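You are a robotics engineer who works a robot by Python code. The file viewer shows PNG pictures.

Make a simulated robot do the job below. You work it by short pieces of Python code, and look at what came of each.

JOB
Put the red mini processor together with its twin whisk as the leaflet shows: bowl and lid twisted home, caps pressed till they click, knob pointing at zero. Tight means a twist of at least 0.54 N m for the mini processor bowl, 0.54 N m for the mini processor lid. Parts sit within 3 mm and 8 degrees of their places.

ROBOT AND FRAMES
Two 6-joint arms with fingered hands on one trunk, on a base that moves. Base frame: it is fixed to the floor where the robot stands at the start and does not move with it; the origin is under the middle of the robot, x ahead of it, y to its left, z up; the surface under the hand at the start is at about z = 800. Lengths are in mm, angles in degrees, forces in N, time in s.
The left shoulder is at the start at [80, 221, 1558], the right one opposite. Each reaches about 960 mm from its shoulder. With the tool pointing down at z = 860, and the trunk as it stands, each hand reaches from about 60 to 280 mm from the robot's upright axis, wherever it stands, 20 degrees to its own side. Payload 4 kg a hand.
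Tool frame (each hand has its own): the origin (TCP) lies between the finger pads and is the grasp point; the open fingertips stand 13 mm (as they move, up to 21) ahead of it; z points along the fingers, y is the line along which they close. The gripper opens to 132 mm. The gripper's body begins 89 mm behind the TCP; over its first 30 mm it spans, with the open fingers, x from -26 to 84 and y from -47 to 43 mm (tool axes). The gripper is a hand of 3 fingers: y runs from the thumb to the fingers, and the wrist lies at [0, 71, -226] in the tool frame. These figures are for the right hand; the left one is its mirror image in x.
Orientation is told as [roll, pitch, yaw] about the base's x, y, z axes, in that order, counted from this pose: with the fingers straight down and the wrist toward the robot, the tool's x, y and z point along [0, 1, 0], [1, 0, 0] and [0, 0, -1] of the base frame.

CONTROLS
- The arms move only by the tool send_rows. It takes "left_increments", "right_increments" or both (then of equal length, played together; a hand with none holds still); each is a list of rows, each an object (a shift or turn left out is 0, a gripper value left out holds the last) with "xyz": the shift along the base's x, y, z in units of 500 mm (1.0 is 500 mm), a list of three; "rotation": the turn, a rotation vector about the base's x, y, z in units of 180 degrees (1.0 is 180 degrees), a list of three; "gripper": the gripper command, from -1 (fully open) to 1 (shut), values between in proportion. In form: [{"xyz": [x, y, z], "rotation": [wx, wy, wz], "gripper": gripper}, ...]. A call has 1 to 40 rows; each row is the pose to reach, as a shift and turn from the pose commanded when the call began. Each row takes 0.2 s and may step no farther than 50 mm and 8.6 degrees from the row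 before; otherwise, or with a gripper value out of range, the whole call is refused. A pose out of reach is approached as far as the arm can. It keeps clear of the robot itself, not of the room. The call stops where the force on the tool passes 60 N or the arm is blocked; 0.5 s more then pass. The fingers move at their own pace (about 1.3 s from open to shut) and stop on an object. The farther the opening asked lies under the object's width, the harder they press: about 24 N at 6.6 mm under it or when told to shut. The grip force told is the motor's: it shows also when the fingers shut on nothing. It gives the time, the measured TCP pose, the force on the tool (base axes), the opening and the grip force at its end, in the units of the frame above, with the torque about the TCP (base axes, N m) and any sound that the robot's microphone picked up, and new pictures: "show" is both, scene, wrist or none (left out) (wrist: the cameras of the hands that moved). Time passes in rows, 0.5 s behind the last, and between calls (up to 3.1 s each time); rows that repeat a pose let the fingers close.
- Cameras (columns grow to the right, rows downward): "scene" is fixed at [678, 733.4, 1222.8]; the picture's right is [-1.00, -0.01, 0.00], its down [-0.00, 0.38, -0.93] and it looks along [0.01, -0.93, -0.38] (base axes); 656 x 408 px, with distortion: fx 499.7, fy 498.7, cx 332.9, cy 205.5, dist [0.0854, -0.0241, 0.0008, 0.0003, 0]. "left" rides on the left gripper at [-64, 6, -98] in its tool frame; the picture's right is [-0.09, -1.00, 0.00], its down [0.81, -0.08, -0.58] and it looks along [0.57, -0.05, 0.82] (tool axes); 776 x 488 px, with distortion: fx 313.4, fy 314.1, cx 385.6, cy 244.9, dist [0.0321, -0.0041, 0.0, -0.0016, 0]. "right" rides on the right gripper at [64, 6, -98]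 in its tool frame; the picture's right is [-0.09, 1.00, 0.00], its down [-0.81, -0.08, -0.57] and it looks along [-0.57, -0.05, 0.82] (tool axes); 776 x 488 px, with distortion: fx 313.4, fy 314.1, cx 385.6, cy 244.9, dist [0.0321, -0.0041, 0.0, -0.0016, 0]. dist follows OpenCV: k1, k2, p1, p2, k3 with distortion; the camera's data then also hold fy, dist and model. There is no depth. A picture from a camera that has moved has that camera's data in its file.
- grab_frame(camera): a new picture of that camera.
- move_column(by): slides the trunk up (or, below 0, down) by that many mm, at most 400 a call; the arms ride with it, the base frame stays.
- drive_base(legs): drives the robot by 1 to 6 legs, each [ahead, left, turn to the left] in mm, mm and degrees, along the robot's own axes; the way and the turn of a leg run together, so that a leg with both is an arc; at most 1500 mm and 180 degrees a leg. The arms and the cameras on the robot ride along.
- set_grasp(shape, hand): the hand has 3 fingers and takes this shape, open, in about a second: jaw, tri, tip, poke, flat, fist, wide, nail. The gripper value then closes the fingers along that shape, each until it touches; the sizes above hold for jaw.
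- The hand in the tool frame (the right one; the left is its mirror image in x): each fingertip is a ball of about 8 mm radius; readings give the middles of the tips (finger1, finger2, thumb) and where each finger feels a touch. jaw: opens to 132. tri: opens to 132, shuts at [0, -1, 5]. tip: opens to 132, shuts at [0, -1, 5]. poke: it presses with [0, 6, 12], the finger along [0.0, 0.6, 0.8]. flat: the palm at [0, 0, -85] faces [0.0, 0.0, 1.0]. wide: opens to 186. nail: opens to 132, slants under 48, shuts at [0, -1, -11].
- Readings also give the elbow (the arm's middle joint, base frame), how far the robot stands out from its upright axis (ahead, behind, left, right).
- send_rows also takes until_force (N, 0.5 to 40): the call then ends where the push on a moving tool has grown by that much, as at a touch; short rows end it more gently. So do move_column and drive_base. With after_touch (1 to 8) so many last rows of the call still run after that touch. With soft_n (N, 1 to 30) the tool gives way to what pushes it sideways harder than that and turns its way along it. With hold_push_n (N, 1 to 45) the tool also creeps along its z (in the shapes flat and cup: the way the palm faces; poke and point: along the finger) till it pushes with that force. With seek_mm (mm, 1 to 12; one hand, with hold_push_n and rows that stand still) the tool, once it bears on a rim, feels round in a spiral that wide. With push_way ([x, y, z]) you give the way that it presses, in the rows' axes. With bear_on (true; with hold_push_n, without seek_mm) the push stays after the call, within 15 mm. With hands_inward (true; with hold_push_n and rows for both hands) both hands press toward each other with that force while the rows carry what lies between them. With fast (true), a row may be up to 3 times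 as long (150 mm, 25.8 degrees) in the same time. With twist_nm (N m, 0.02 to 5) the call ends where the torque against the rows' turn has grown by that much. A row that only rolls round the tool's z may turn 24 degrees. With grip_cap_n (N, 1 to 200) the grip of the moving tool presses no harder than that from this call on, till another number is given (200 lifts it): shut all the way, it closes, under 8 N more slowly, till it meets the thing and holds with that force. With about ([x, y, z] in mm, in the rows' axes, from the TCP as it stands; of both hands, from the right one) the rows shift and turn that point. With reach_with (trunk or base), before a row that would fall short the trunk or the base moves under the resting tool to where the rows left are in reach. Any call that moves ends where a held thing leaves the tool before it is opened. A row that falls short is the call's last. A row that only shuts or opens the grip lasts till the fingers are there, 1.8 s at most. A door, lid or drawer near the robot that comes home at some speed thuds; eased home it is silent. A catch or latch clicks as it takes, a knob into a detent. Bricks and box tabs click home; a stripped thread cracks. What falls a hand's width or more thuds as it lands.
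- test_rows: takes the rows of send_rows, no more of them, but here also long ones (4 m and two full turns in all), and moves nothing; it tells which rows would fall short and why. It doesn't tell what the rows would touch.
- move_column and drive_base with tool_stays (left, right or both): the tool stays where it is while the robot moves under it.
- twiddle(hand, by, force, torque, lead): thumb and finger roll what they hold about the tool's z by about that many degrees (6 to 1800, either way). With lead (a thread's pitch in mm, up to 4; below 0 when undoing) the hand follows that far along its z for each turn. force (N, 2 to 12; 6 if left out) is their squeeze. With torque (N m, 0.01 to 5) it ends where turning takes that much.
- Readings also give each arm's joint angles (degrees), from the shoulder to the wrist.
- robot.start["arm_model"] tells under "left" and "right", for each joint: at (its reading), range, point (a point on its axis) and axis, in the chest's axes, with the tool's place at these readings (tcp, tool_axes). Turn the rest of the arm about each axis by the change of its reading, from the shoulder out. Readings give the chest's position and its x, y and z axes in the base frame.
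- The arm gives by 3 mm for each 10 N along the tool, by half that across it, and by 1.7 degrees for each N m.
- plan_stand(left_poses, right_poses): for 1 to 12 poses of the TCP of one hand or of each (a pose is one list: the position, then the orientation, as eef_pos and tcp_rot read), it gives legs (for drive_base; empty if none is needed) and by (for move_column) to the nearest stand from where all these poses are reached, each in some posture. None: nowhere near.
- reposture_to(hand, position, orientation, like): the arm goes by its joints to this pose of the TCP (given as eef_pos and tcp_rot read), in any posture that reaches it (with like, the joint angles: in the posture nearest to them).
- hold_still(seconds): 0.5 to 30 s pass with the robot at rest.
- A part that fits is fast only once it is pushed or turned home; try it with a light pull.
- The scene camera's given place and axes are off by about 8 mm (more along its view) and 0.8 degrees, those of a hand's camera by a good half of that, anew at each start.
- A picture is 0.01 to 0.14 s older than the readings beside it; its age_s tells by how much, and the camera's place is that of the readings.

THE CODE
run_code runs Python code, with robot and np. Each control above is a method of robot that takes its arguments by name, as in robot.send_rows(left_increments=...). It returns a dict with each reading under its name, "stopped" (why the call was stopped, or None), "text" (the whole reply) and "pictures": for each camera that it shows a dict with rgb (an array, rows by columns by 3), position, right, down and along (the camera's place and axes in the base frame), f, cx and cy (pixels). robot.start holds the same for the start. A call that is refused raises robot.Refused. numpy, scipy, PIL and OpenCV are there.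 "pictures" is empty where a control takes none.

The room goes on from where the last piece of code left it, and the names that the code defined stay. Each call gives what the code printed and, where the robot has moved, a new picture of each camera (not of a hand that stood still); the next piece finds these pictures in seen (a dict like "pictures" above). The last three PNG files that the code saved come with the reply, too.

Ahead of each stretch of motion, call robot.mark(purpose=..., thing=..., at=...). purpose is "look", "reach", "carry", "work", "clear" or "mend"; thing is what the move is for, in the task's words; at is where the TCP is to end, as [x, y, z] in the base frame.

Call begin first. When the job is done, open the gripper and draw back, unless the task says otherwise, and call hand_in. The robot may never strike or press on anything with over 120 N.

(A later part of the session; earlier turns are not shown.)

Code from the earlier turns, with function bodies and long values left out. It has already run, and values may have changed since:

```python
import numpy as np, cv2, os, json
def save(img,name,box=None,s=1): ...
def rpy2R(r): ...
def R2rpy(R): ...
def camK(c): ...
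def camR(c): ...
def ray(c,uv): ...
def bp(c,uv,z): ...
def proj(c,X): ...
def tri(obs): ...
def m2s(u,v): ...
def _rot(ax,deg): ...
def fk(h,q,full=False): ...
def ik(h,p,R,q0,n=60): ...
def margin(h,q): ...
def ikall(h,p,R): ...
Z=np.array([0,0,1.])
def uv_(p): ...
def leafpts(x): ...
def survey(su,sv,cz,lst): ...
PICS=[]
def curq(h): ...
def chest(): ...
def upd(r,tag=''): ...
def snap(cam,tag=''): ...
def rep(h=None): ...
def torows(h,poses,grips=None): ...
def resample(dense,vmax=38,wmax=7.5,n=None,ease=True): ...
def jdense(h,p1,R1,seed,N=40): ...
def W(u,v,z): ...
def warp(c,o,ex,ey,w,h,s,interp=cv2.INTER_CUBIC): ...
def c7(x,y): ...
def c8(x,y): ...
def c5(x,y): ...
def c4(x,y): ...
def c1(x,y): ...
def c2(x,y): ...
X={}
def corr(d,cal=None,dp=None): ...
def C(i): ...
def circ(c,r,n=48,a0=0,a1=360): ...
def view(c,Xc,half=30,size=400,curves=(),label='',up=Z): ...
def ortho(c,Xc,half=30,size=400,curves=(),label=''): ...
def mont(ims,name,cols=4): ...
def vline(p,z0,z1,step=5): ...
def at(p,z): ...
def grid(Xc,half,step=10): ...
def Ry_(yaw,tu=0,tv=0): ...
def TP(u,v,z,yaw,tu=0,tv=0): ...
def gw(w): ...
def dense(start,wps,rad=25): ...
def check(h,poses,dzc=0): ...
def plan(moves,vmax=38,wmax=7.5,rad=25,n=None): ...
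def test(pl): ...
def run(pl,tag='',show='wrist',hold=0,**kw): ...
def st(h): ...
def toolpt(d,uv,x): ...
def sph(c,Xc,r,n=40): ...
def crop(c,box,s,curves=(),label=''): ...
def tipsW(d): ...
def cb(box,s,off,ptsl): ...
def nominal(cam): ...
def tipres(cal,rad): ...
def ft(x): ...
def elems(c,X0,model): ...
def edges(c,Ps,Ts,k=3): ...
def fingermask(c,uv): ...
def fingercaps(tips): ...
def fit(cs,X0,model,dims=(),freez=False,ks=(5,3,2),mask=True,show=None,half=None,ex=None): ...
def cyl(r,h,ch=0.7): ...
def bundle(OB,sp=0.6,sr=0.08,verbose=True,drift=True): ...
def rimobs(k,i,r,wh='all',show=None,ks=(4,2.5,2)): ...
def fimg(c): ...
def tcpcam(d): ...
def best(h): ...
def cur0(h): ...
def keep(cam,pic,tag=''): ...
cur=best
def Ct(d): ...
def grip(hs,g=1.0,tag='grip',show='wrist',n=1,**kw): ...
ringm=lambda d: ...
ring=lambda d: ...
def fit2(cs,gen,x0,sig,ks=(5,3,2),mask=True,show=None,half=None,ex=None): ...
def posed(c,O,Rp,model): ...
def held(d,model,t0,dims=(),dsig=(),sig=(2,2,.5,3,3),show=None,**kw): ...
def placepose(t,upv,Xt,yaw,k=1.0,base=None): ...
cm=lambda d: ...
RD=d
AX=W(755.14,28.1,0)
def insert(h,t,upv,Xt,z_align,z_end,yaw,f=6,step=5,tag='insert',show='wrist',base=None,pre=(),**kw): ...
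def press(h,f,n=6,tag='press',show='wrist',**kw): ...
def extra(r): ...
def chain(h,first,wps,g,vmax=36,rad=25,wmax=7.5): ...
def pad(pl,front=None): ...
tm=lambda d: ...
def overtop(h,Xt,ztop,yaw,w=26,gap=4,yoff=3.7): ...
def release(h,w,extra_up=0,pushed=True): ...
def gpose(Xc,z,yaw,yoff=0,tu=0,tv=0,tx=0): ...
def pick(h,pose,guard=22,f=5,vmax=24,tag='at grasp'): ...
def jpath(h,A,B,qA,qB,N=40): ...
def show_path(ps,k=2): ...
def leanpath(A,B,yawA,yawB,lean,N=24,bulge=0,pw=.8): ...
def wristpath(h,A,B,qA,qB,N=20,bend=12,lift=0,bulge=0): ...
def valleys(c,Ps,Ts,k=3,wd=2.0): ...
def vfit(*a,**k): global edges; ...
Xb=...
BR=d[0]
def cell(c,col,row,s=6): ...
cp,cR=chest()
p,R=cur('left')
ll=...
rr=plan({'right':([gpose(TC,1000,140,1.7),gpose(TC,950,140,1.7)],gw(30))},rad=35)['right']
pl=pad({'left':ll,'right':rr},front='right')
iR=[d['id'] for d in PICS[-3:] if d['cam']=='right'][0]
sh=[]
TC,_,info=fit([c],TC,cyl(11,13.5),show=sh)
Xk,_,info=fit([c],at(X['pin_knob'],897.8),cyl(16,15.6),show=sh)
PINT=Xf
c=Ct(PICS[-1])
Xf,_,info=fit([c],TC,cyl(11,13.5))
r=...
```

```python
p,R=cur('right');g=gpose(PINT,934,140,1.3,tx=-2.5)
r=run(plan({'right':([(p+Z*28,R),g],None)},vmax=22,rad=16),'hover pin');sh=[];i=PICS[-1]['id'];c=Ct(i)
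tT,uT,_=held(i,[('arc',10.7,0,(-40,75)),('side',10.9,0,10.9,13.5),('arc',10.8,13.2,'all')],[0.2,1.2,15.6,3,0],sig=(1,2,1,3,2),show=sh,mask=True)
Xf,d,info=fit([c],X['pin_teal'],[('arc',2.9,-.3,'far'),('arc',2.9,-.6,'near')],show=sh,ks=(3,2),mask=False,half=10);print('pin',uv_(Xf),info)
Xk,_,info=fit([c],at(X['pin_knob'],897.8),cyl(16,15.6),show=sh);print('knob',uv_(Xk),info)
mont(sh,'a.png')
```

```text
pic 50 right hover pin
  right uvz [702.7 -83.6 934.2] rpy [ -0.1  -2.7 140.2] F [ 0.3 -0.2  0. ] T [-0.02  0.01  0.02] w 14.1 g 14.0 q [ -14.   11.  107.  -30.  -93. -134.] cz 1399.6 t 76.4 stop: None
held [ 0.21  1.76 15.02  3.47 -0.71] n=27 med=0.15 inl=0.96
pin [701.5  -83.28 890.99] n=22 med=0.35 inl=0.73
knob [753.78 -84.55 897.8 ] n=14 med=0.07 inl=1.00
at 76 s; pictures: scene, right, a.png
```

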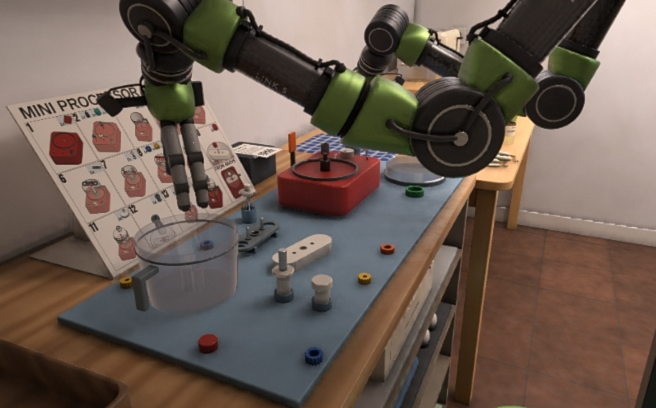

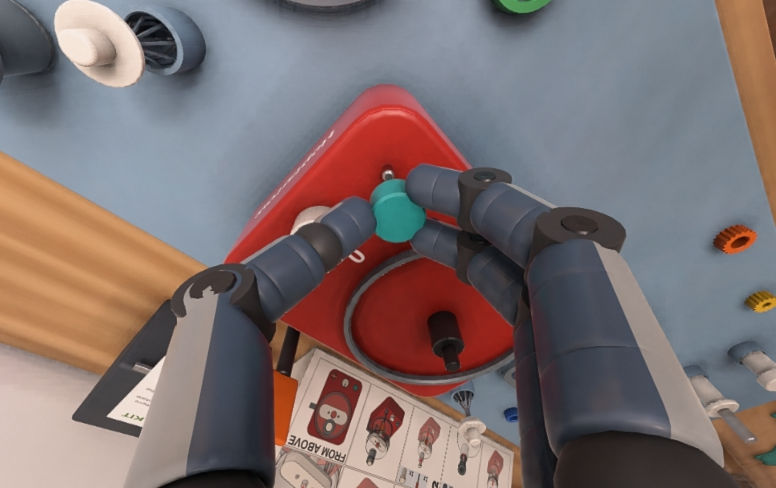

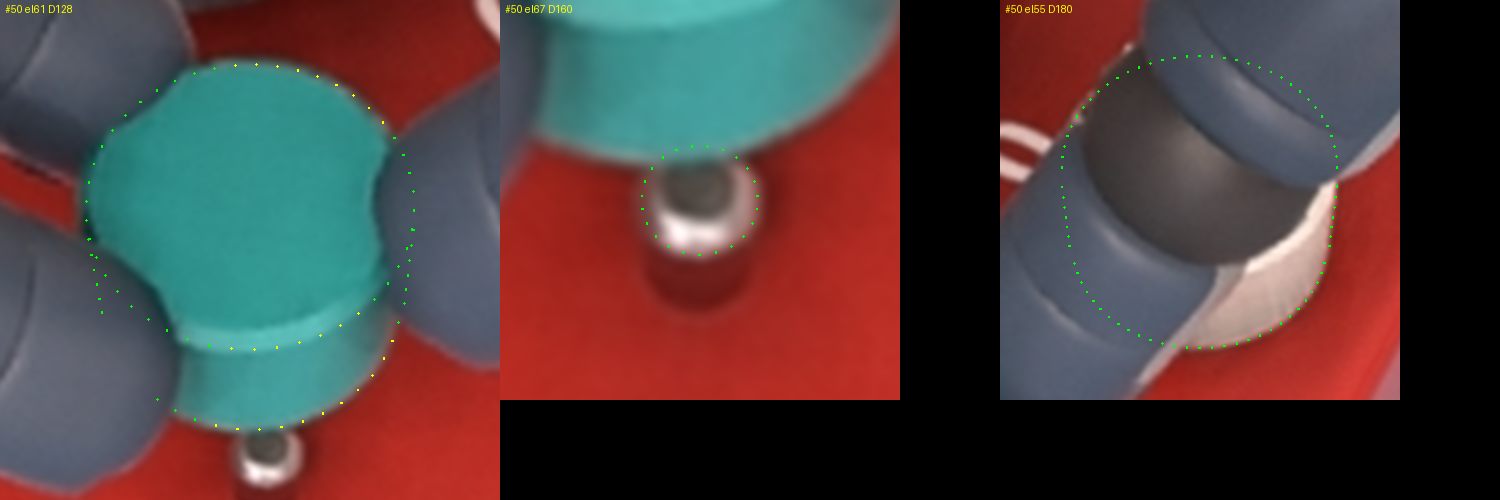

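```python
r=insert('right',tT,uT,Xf,897,878,140,f=8,step=4.5)
p,R=cur('right');zb=(p+R@tT)[2]
if zb<886.5 and 'snap' not in r['text']:
    robot.mark(purpose='work',thing='teal cap',at=list(at(X['pin_teal'],896)))
    r=press('right',16,6);p,R=cur('right');print(uv_(p+R@tT));print(r['right_fingertips'],r.get('right_touch'))
```

```text
pic 51 right insert
  right uvz [703.9 -85.1 897.3] rpy [  1.   -3.1 139.7] F [-1.1 -0.3  3.8] T [0.03 0.05 0.03] w 14.6 g 14.0 q [ -14.   10.  102.  -30.  -89. -131.] cz 1399.5 t 79.3 stop: stopped in row 10 (right hand): the force on the tool changed by as much as was asked; the commanded pose now lies on the row's line, as far along as the tool got
  part at [701.63 -83.78 882.42]
  pic 52 right press
  >> left_mean force: [0.03, -0.1, -0.03] | right_mean force: [-2.21, -0.45, 11.93]
  right uvz [705.4 -84.5 895.7] rpy [  0.8  -2.6 139.6] F [-2.4 -3.  16. ] T [-0.04 -0.06 -0.04] w 15.3 g 14.3 q [ -14.   10.  101.  -30.  -88. -131.] cz 1400.2 t 80.8 stop: None
[703.25 -83.22 880.83]
[[11.9, 14.0, 4.5], [-12.1, 14.7, 5.4], [-0.4, -13.5, 2.5]] [[6.8, 11.2, 3.9], [-8.2, 11.2, 2.7], [-1.3, -10.3, 6.0]]
at 81 s; pictures: scene, right
```

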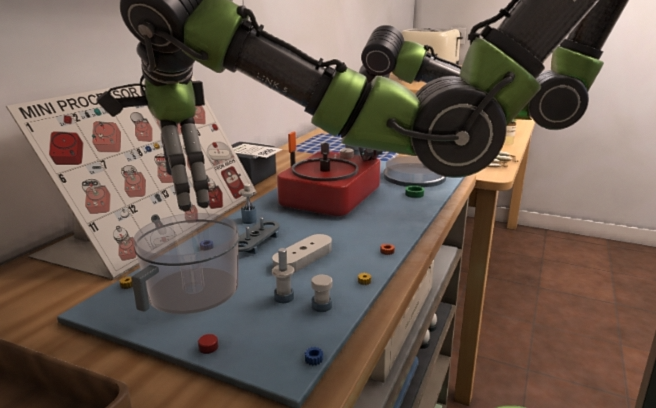

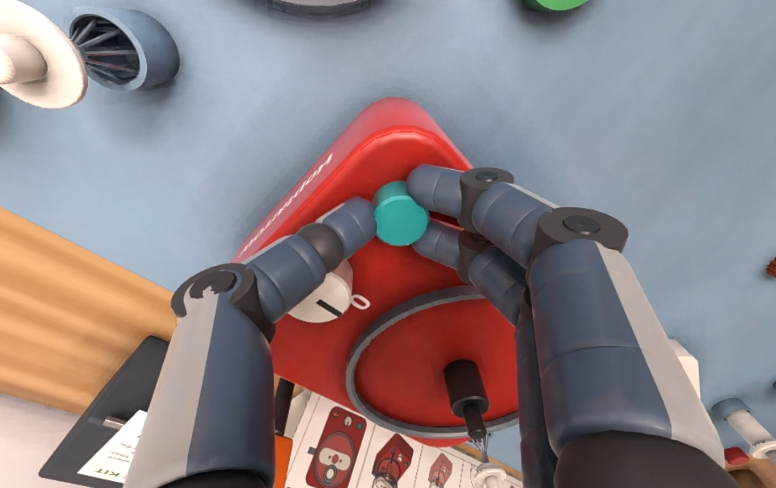

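```python
def overtop(h,Xt,ztop,yaw,w=24,gap=5,yoff=1.5):
    ps,gs,dz=release(h,w)
    R=Ry_(yaw);t=at(Xt,ztop+15+gap+dz)-R[:,1]*yoff;p=ps[-1][0]
    ps=ps[:2]+[(at(p,(p[2]+t[2])/2+2),R),(t,R),(t,R),(t,R)];gs=gs[:2]+[gw(w),gw(w),gw(w),1.]
    return run({h:(ps,gs)},'over top')
r=overtop('right',Xf,896,140);print(r['right_fingertips'],r.get('right_touch'))
if r.get('right_touch') is None:
    r=press('right',22,9);print(r['right_fingertips'],r.get('right_touch'))
```

```text
pic 53 right over top
  >> left_mean force: [-0.1, 0.29, -0.08] | right_mean force: [0.22, -0.11, -0.05]
  right uvz [701.4 -83.7 918.3] rpy [  0.1  -0.7 140.1] F [-0.5 -0.1 -0.3] T [-0.01  0.02  0.01] w 0.0 g 14.2 q [ -15.    9.  106.  -31.  -90. -132.] cz 1400.8 t 83.4 stop: None
[[11.9, 1.8, 4.9], [-12.1, 2.7, 3.8], [-0.3, -4.5, 1.9]] None
  pic 54 right press
  >> left_mean force: [-0.1, 0.08, -0.01] | right_mean force: [-2.39, 0.49, 14.94] | heard: snap
  right uvz [700.1 -83.6 908. ] rpy [  0.   -0.5 140.1] F [-4.8 -1.3 21.9] T [-0.06  0.04  0.  ] w 0.0 g 13.4 q [ -15.    9.  104.  -32.  -88. -131.] cz 1399.8 t 85.4 stop: None
[[10.9, 1.0, 3.2], [-11.3, 1.7, 2.9], [-0.7, -2.7, 0.9]] None
at 85 s; pictures: scene, right
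```

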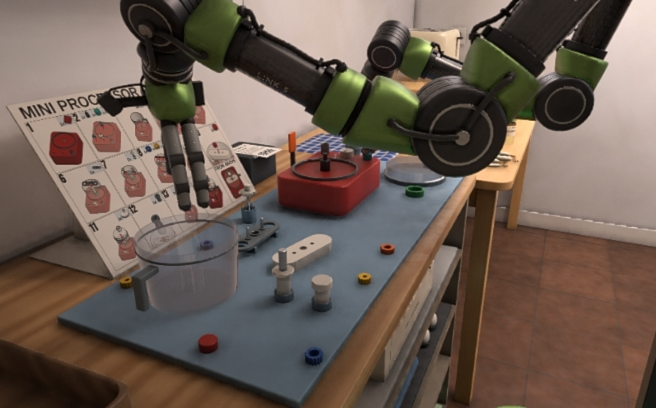

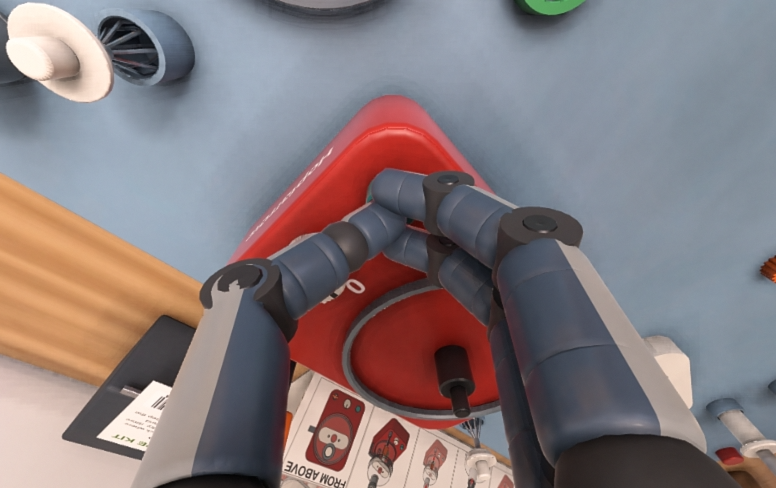

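```python
p,R=cur('right');dz=release('right',None)[2]
robot.mark(purpose='clear',thing='teal cap',at=list(at(X['green'],935)))
pl=plan({'right':([(p+Z*(40+dz),R),gpose(X['green'],950+dz,135),gpose(X['green'],935+dz,135)],lambda n:[gw(8),gw(20)]+[gw(58)]*(n-2))},vmax=30,rad=20)
if test(pl): r=run(pl,'over green')
robot.mark(purpose='reach',thing='mini processor bowl',at=list(at(Xb,872)))
r=upd(robot.set_grasp(shape='wide',hand='left'));st('left');print(r['left_fingertips']);a=snap('left','wide')
c=Ct(a);sh=[]
Xb2,d,info=fit([c,C(9),C(7),C(3)],at(Xb,906),lambda d:[('arc',d[0],0,'far')],[71],freez=True,ks=(3,2),show=sh);print(uv_(Xb2),d,info)
mont(sh+[view(Ct(PICS[-2]),at(X['pin_teal'],890),40)],'a.png',3)
save(a['rgb'],'b.png',(240,0,540,280),4)
```

```text
right 8 margin 14 err 0.2 qend [ -20.   -4.  126.  -36. -100. -128.]
every row is in reach
  pic 55 right over green
  right uvz [587.8 -91.  935.4] rpy [ -0.1  -0.3 135. ] F [ 0.1 -0.2  0.9] T [-0.02  0.   -0.03] w 58.0 g 0.0 q [ -20.   -5.  126.  -36.  -99. -127.] cz 1399.2 t 87.6 stop: None
  left uvz [779.8 439.2 984. ] rpy [  0.6  -0.3 140.9] F [ 0.1 -0.8  0.8] T [ 0.02 -0.02  0.01] w 185.9 g 0.2 q [ 22.  27.  91.  34. -95. 130.] cz 1399.2 t 88.5 stop: None
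[[-12.1, 101.3, -12.2], [12.1, 101.8, -11.4], [0.5, -103.9, -13.7]]
  pic 56 left wide
[782.85 440.7  910.27] [69.23] n=251 med=0.42 inl=0.63
at 88 s; pictures: scene, right, left, a.png, b.png
```

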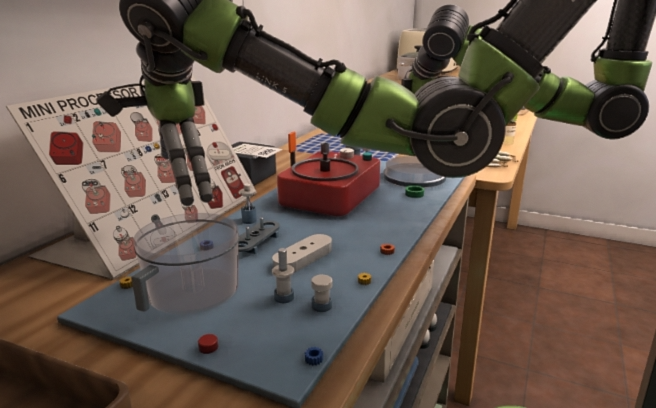

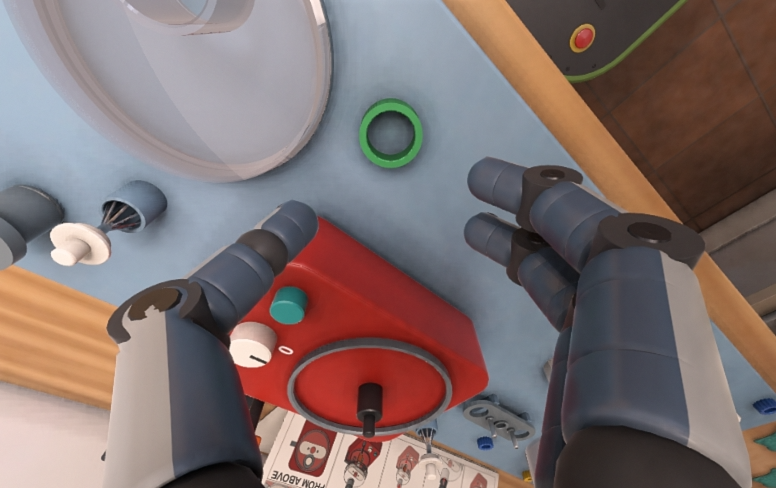

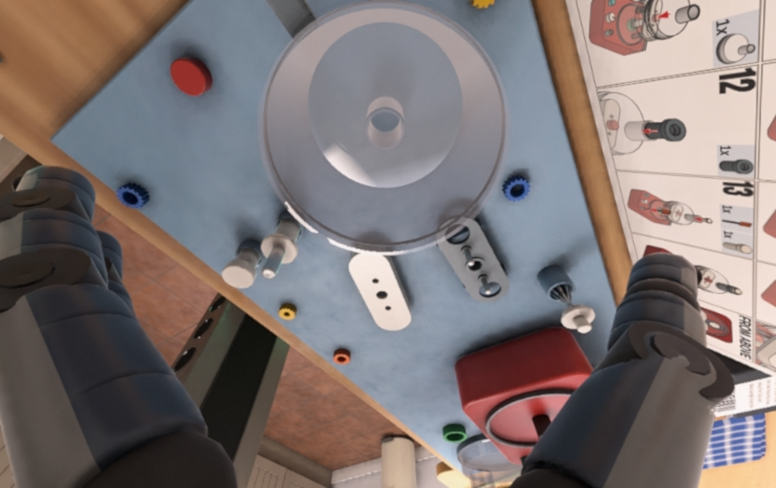

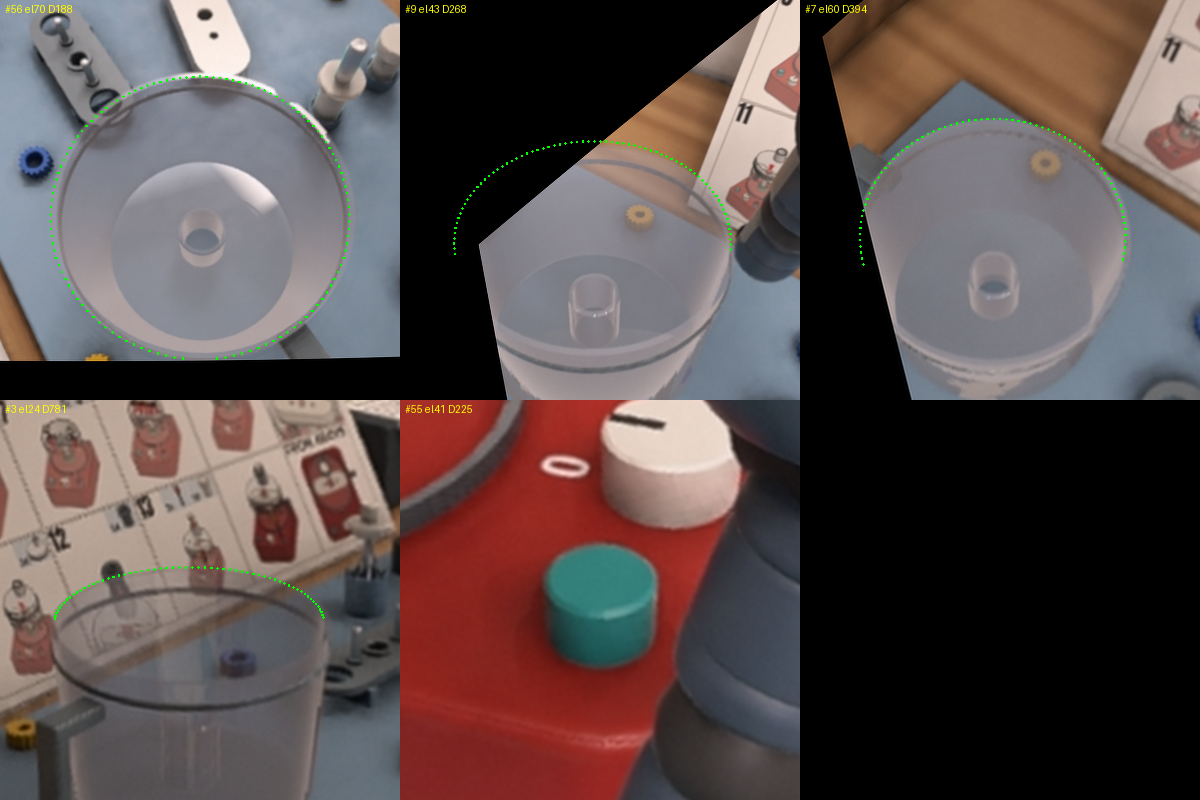

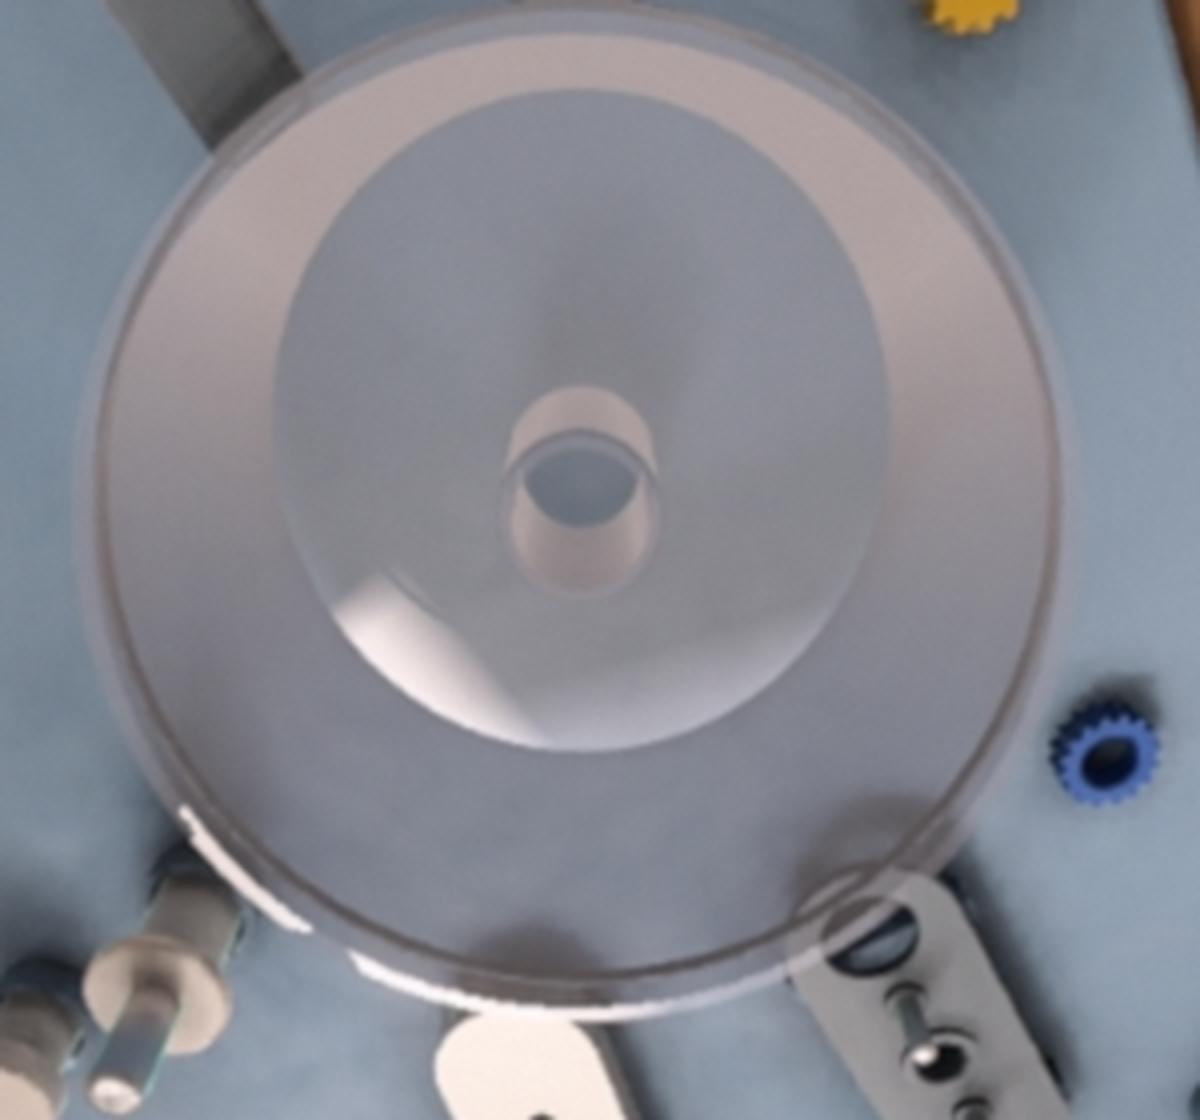

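```python
sh=[];c=Ct(56)
Xfl,d,info=fit([c,C(9),C(7),C(21)],at(Xb,815),lambda d:[('arc',d[0],0,(110,250))],[60],freez=True,ks=(4,2,1.5),show=sh);print('floor',uv_(Xfl),d,info);RF=d[0]
Xf56,_,info=fit([c],Xfl,[('arc',RF,0,'all')],ks=(3,2));print('floor56',uv_(Xf56),info)
cv_=lambda X0:[circ(at(X0,815),14.5),circ(at(X0,850),14.5),vline(X0,812,862,5)]
mont([view(cc,at(Xfl,835),35,450,cv_(Xfl)) for cc in (c,C(9),C(7),C(21),Ct(33),Ct(38),Ct(39),C(3))],'a.png',4)
mont([view(cc,at(Xfl,890),90,700,[circ(at(Xfl,908),71.5,120),circ(at(Xfl,908),68,120),circ(at(Xfl,894.5),71.4,120)]) for cc in (c,C(9),C(3),Ct(14))],'b.png',2)
```

```text
floor [780.96 439.51 811.52] [64.88] n=127 med=0.34 inl=0.85
floor56 [780.3  440.09 811.52] n=65 med=0.32 inl=0.72
at 88 s; pictures: a.png, b.png
```

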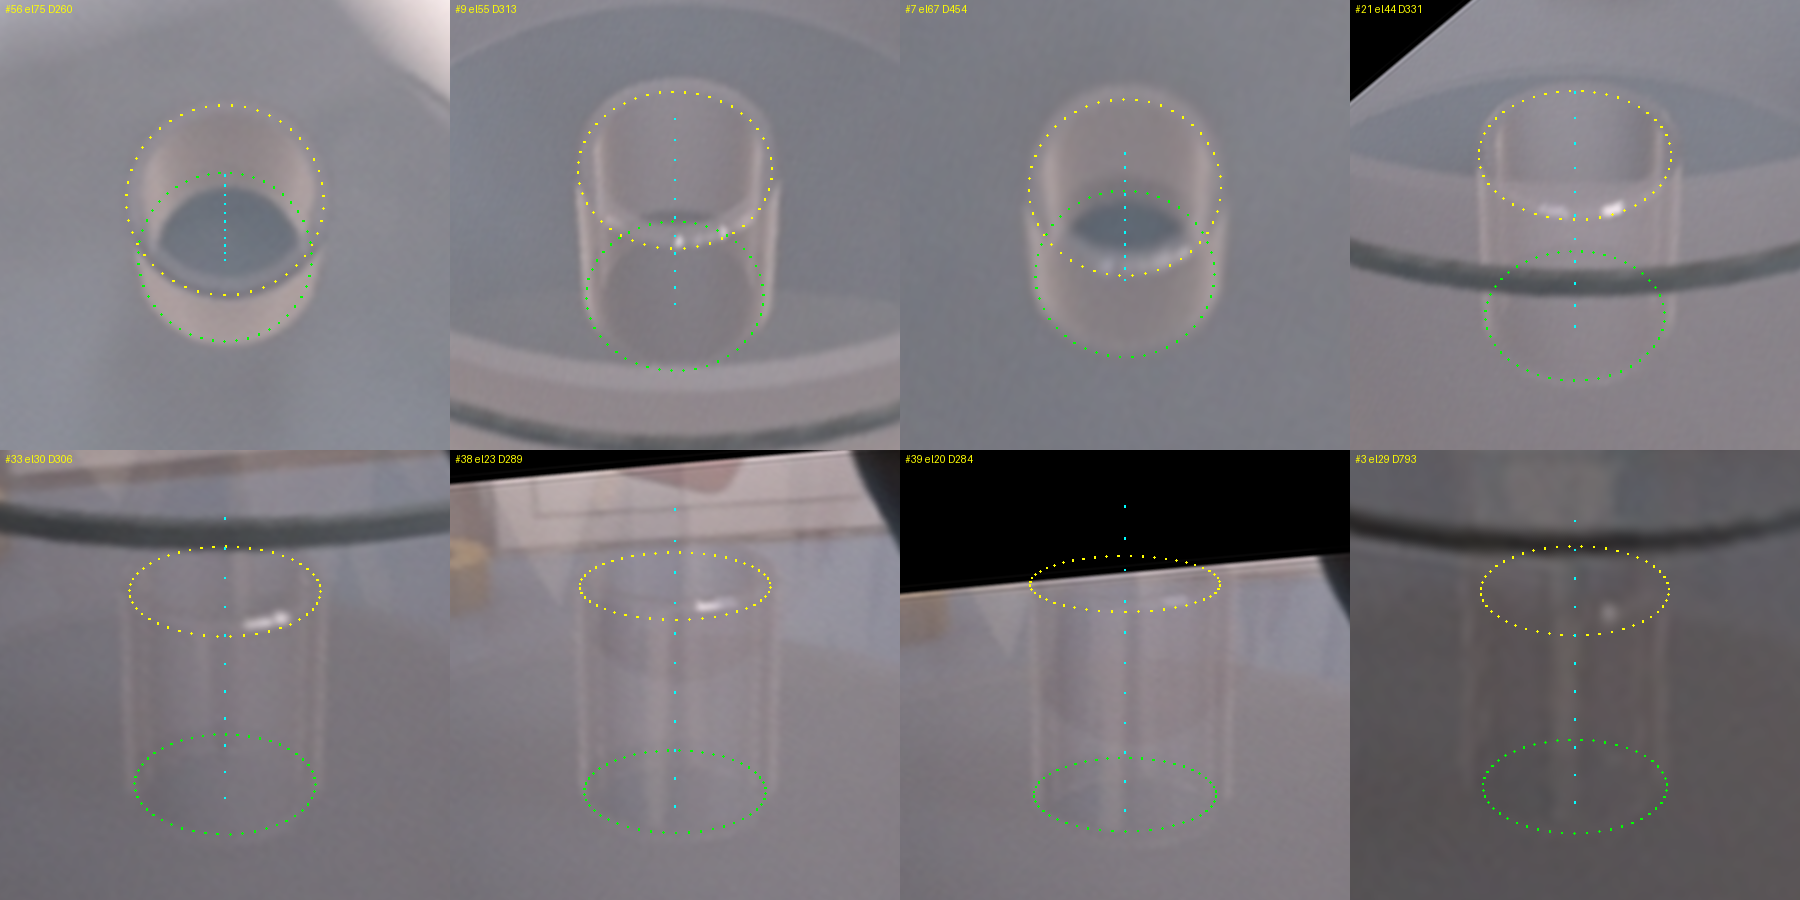

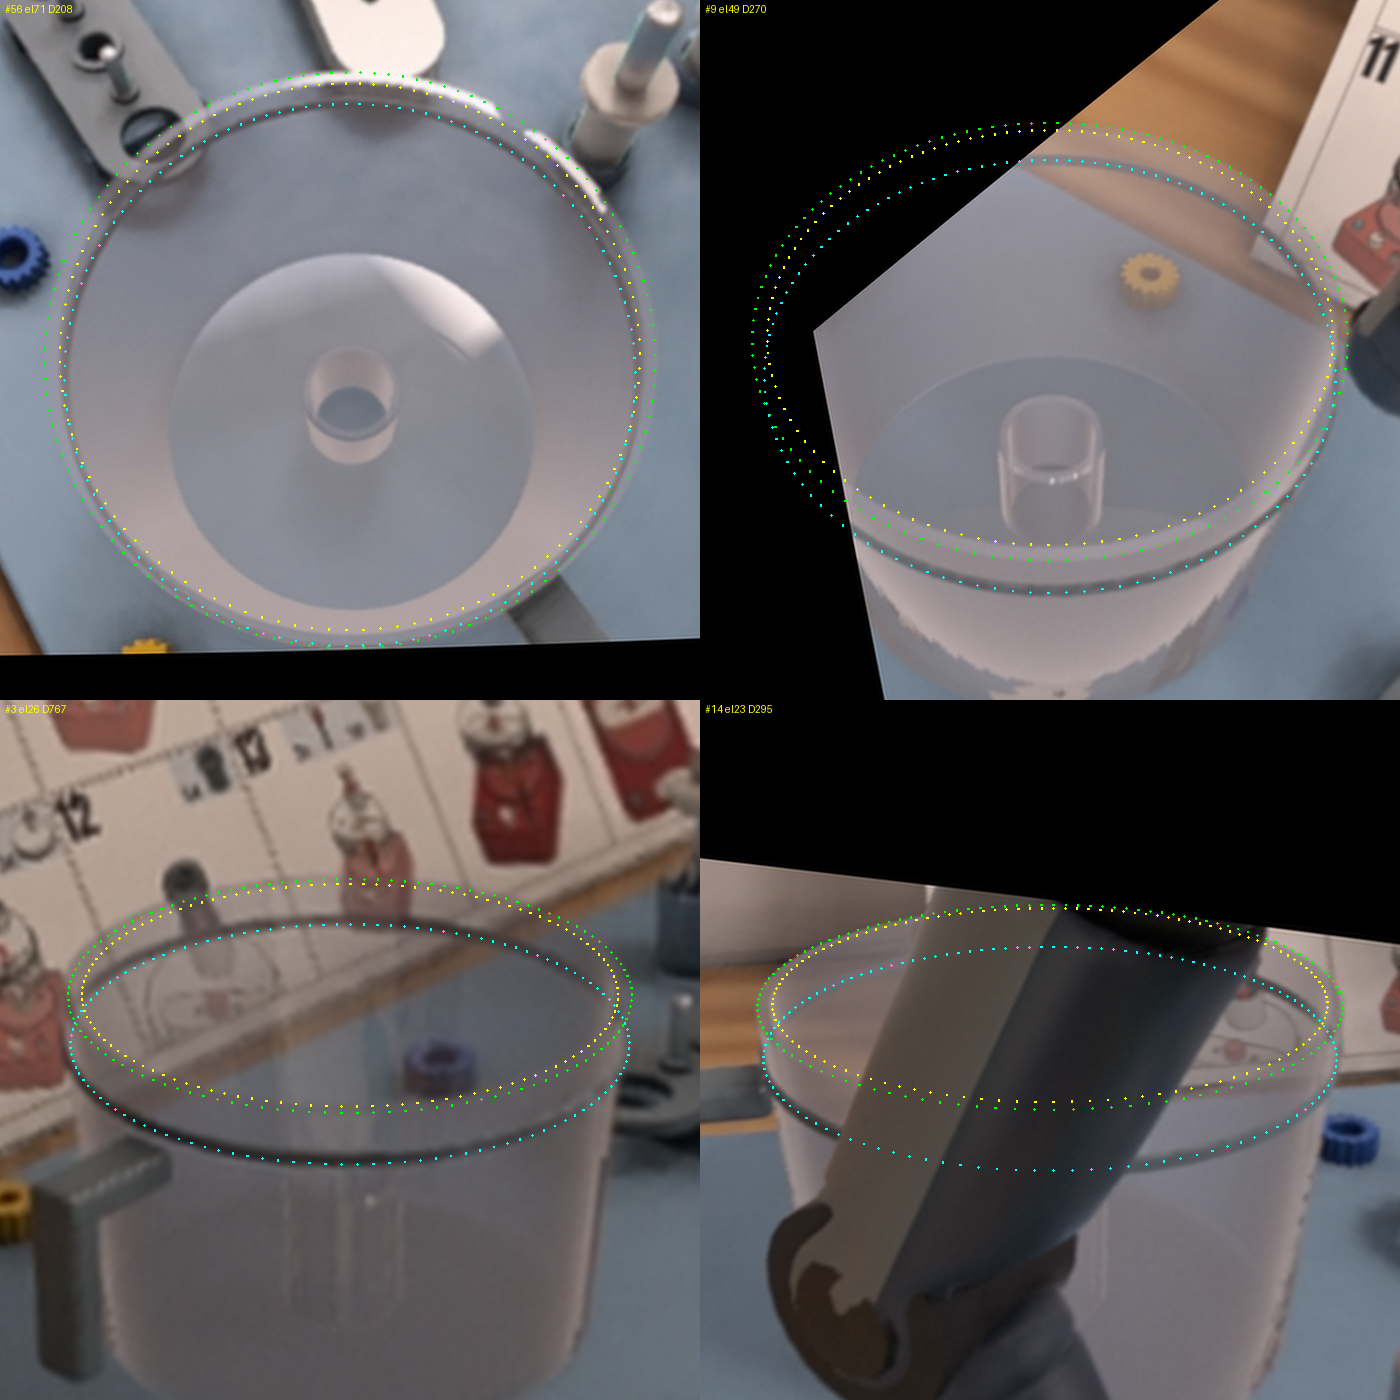

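```python
BW=at(Xf56,812);g=gpose(BW,897,141)
r=run(plan({'left':([(g[0]+Z*28,g[1])],1-166/93)},vmax=22),'approach');print(r['left_fingertips'])
c=Ct(PICS[-1]);Xq,_,info=fit([c],Xfl,[('arc',RF,0,'all')],ks=(4,2));print('floor',uv_(Xq),info)
```

```text
pic 57 left approach
  left uvz [780.3 440.9 925.6] rpy [  0.2  -0.2 141. ] F [-0.2 -0.5  0.4] T [-0.02  0.02  0.  ] w 166.0 g 0.1 q [ 22.  24.  85.  34. -88. 124.] cz 1399.2 t 90.1 stop: None
[[-12.0, 89.4, -4.8], [12.2, 89.4, -6.9], [-0.4, -91.3, -6.1]]
floor [779.47 438.89 811.52] n=93 med=0.50 inl=0.61
at 90 s; pictures: scene, left
```

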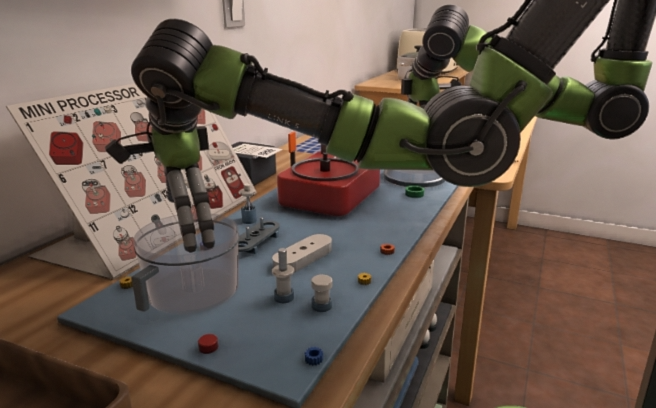

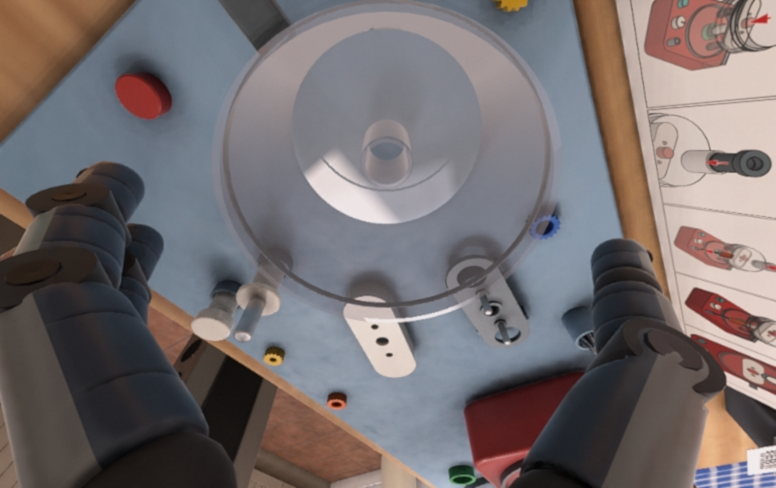

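```python
BW=W(779.8,439.3,812)
r=pick('left',gpose(BW,898.5,141,0.5));iB=PICS[-1]['id']
c=Ct(iB);Xq,_,info=vfit([c],at(BW,894.5),[('arc',BR,0,'all')],ks=(5,2));print('ring',uv_(Xq),info,c['hR'].T@(Xq-c['hp']))
if r['stopped'] is None and np.linalg.norm((Xq-BW)[:2])<3:
    r=grip('left',n=2);print(r.get('left_touch'))
```

```text
pic 58 left at grasp
  left uvz [780.9 438.9 896.6] rpy [ -0.2   0.1 141. ] F [-0.4 -0.5  0.5] T [-0.   -0.01 -0.02] w 165.7 g 0.1 q [ 22.  23.  82.  34. -84. 122.] cz 1399.2 t 91.8 stop: None
   touch None
ring [782.65 440.92 894.5 ] n=73 med=0.37 inl=0.74 [-2.64 -0.1   2.15]
at 92 s; pictures: scene, left
```

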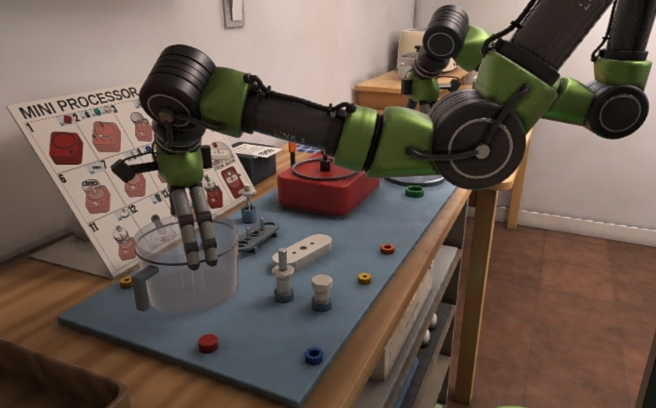

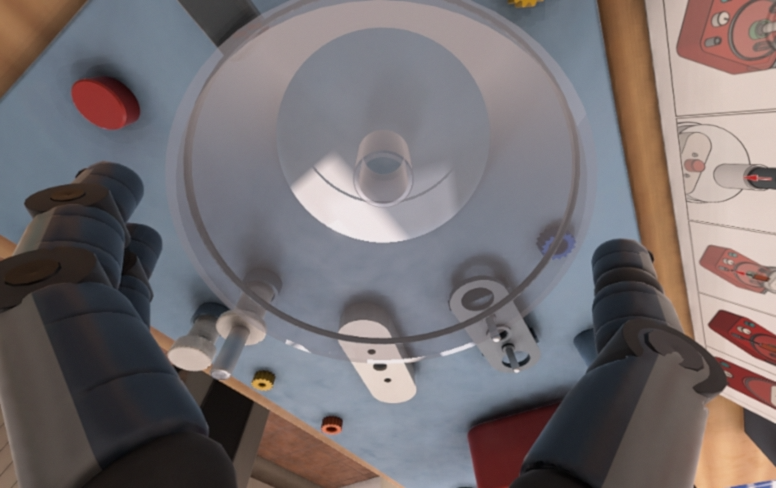

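```python
sh=[]
for i in (56,57,58):
    c=Ct(i)
    Xq,d,info=fit([c],at(BW,813),lambda d:[('arc',d[0],0,'all')],[64.5],ks=(5,3,2),show=sh);print(i,'floor',uv_(Xq),d,info,c['hR'].T@(Xq-c['hp']))
    Xq,d,info=vfit([c],at(BW,894.5),lambda d:[('arc',d[0],0,'all')],[BR],ks=(5,3,2),freez=(i!=56),show=sh);print(i,'ring',uv_(Xq),d,info,c['hR'].T@(Xq-c['hp']))
    Xq,d,info=fit([c],at(BW,813),lambda d:[('arc',d[0],0,'near')],[15.5],ks=(3,2),show=sh);print(i,'tube foot',uv_(Xq),d,info,c['hR'].T@(Xq-c['hp']))
mont(sh,'a.png',3)
```

```text
56 floor [779.89 439.01 813.  ] [63.29] n=117 med=0.08 inl=1.00 [ -1.4   -0.3  171.54]
56 ring [780.87 440.13 894.5 ] [71.55] n=99 med=0.22 inl=0.95 [-2.05  0.01 90.03]
56 tube foot [780.11 439.29 813.  ] [15.48] n=26 med=0.08 inl=1.00 [ -1.75  -0.31 171.54]
57 floor [780.18 438.69 813.  ] [63.8] n=119 med=0.12 inl=0.99 [  1.49  -1.58 112.62]
57 ring [780.4  438.53 894.55] [71.2] n=70 med=0.28 inl=0.79 [ 1.73 -1.63 31.07]
57 tube foot [780.34 438.88 813.  ] [15.67] n=27 med=0.07 inl=1.00 [  1.25  -1.58 112.62]
58 floor [780.84 439.41 813.  ] [63.26] n=117 med=0.11 inl=1.00 [ 0.01  0.52 83.64]
58 ring [781.71 440.37 893.44] [71.68] n=106 med=0.26 inl=0.80 [-1.62  0.28  3.21]
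58 tube foot [780.98 439.51 813.  ] [15.62] n=26 med=0.06 inl=1.00 [-0.16  0.48 83.64]
at 92 s; pictures: a.png
```

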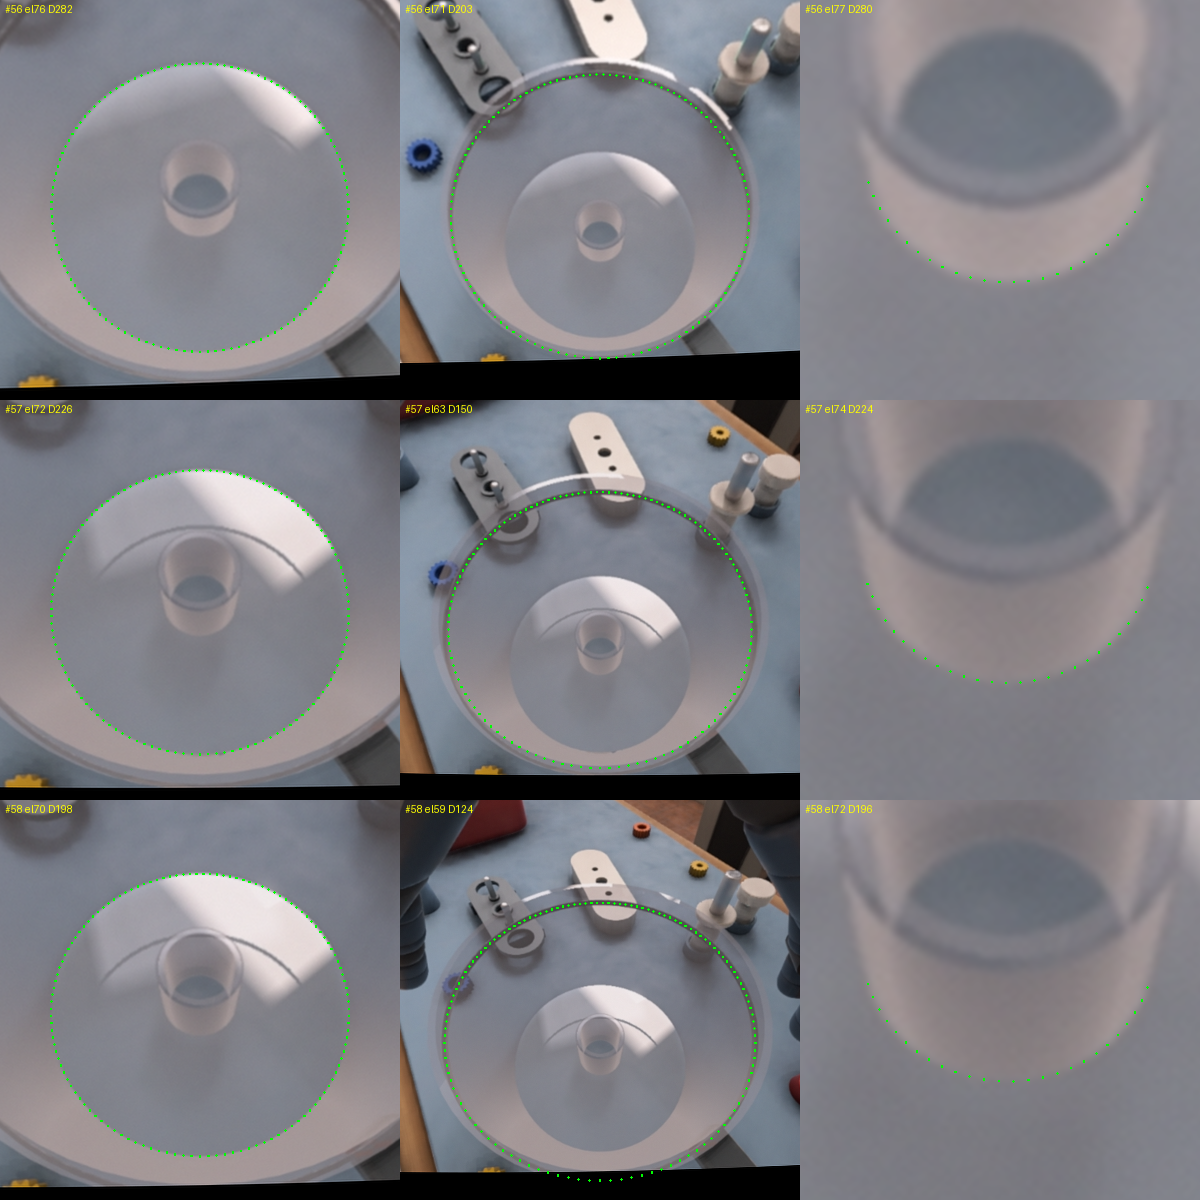

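```python
r=grip('left',n=2);print(r.get('left_touch'))
bm=[('arc',63.4,1,'all'),('arc',15.55,1,'near')]
tB,uB,_=held(PICS[-1]['id'],bm,[0,0.5,84.6],sig=(3,3,2,2,2))
```

```text
pic 59 left grip
  >> left_mean force: [0.22, -0.38, 0.83] | right_mean force: [0.11, 0.03, -0.09]
  left uvz [780.9 438.3 899.2] rpy [ -0.3   0.5 141.1] F [ 1.3 -0.9  2.8] T [-0.09 -0.09 -0.02] w 145.1 g 24.6 q [ 22.  23.  82.  35. -84. 122.] cz 1400.5 t 93.4 stop: None
   tips [[-11.5, 78.0, 1.6], [13.0, 78.1, 3.0], [0.1, -79.1, 0.8]]
[[-10.9, 70.8, -8.8], [10.5, 71.5, -9.2], [0.1, -69.8, -8.4]]
held [-0.04  1.7  86.41 -0.7   0.39] n=144 med=0.12 inl=1.00
at 93 s; pictures: scene, left
```

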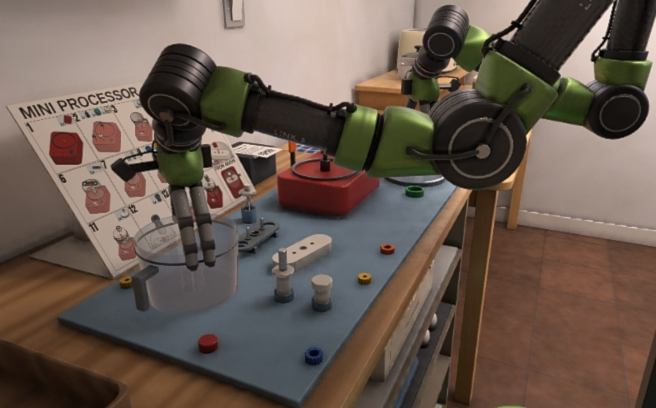

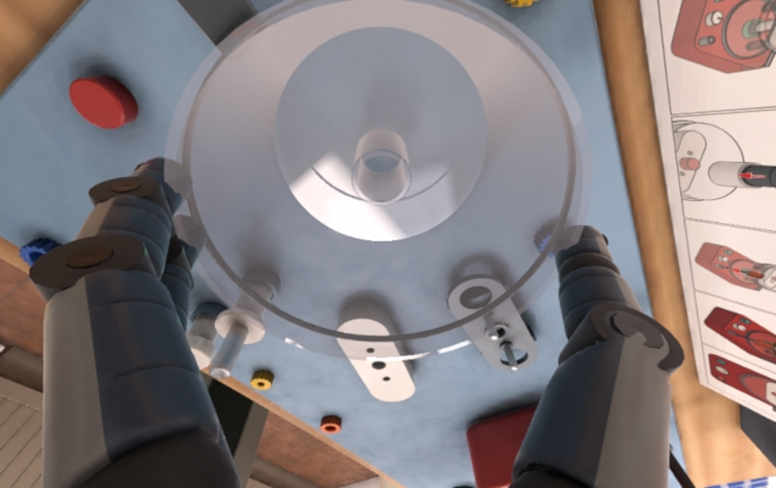

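```python
robot.mark(purpose='carry',thing='mini processor bowl',at=list(at(AX,969)))
r=upd(robot.move_column(by=70));st('left');print(r.get('left_touch'))
p,R=cur('left');a=placepose(tB,uB,at(AX,945),140);b=placepose(tB,uB,at(AX,934),140)
pl=plan({'left':([(at(p+(a[0]-p)*.25,a[0][2]),R),a,b],None)},vmax=36,rad=30)
if abs(r['left_ft_force'][2])>.5 and test(pl):
    r=run(pl,'bowl hover',show='both');print(r['left_fingertips'],r.get('left_touch'))
```

```text
left uvz [779.9 439.8 967. ] rpy [ -0.2   0.2 141. ] F [ 0.5  0.6 -2.1] T [-0.02  0.02  0.01] w 145.0 g 24.3 q [ 22.  23.  82.  34. -84. 122.] cz 1470.3 t 94.8 stop: None
[[-11.5, 71.1, -9.0], [10.5, 70.8, -9.7], [-0.1, -70.3, -7.2]]
left 15 margin 6 err 0.2 qend [-25.  23.  91.  10. -74. 166.]
every row is in reach
  pic 60 scene bowl hover
  pic 61 left bowl hover
  left uvz [ 757.8   25.6 1022.4] rpy [ -0.2   0.7 140.2] F [ 1.2  0.9 -0.9] T [0.   0.   0.01] w 145.3 g 23.7 q [-25.  23.  92.  10. -75. 166.] cz 1471.4 t 99.2 stop: None
[[-11.7, 78.3, 3.0], [13.0, 78.1, 3.0], [0.1, -79.1, 0.8]] [[-11.7, 70.3, -8.7], [10.2, 70.8, -8.5], [0.2, -70.9, -7.6]]
at 99 s; pictures: scene, right, left
```

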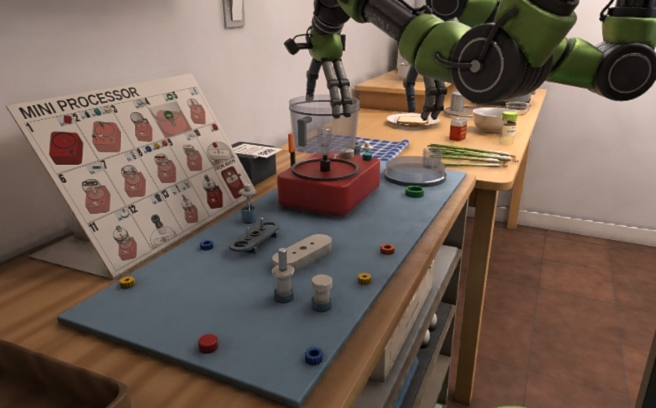

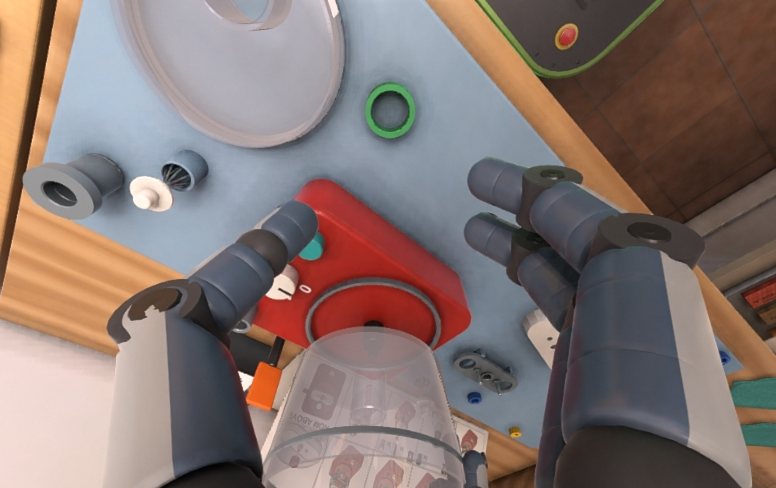

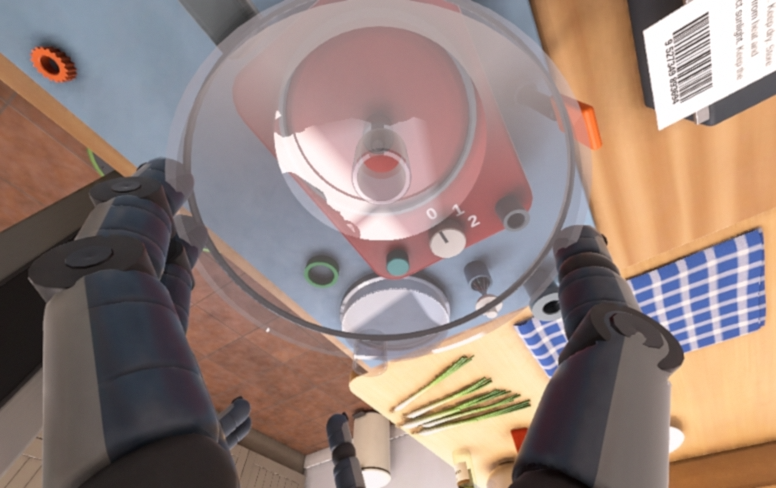

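```python
sh=[];c=Ct(61)
tB,uB,_=held(61,bm,[*tB,-.7,.4],sig=(2,2,1,1,1),show=sh,ks=(2,1.5))
Xf,d,info=fit([c],X['ring'],[('arc',RD[1],0,'all')],show=sh,ks=(3,2));print('ring',uv_(Xf),d,info)
Xk,_,info=fit([c],at(X['pin_knob'],897.8),cyl(16,15.6),show=sh);print('knob',uv_(Xk),info)
Xt_,_,info=fit([c],at(X['pin_teal'],895.5),cyl(11,13.5),show=sh);print('teal',uv_(Xt_),info)
print('bowl bottom',uv_(c['hp']+c['hR']@tB),uv_(c['hR']@uB))
mont(sh,'a.png',2)
mont([crop(c,(250,10,510,260),4,[circ(at(AX,888.7),66.5,90),circ(at(AX,888.7),72.3,90),circ(at(AX,920.5),5)])],'b.png')
```

```text
held [-0.15  1.9  86.81 -0.77  0.14] n=148 med=0.14 inl=0.97
ring [755.34  26.52 888.67] [] n=81 med=0.43 inl=0.60
knob [753.15 -84.11 897.8 ] n=69 med=0.21 inl=0.77
teal [701.29 -82.6  895.5 ] n=56 med=0.24 inl=0.89
bowl bottom [757.44  26.53 935.59] [ 0. -0.  1.]
at 99 s; pictures: a.png, b.png
```

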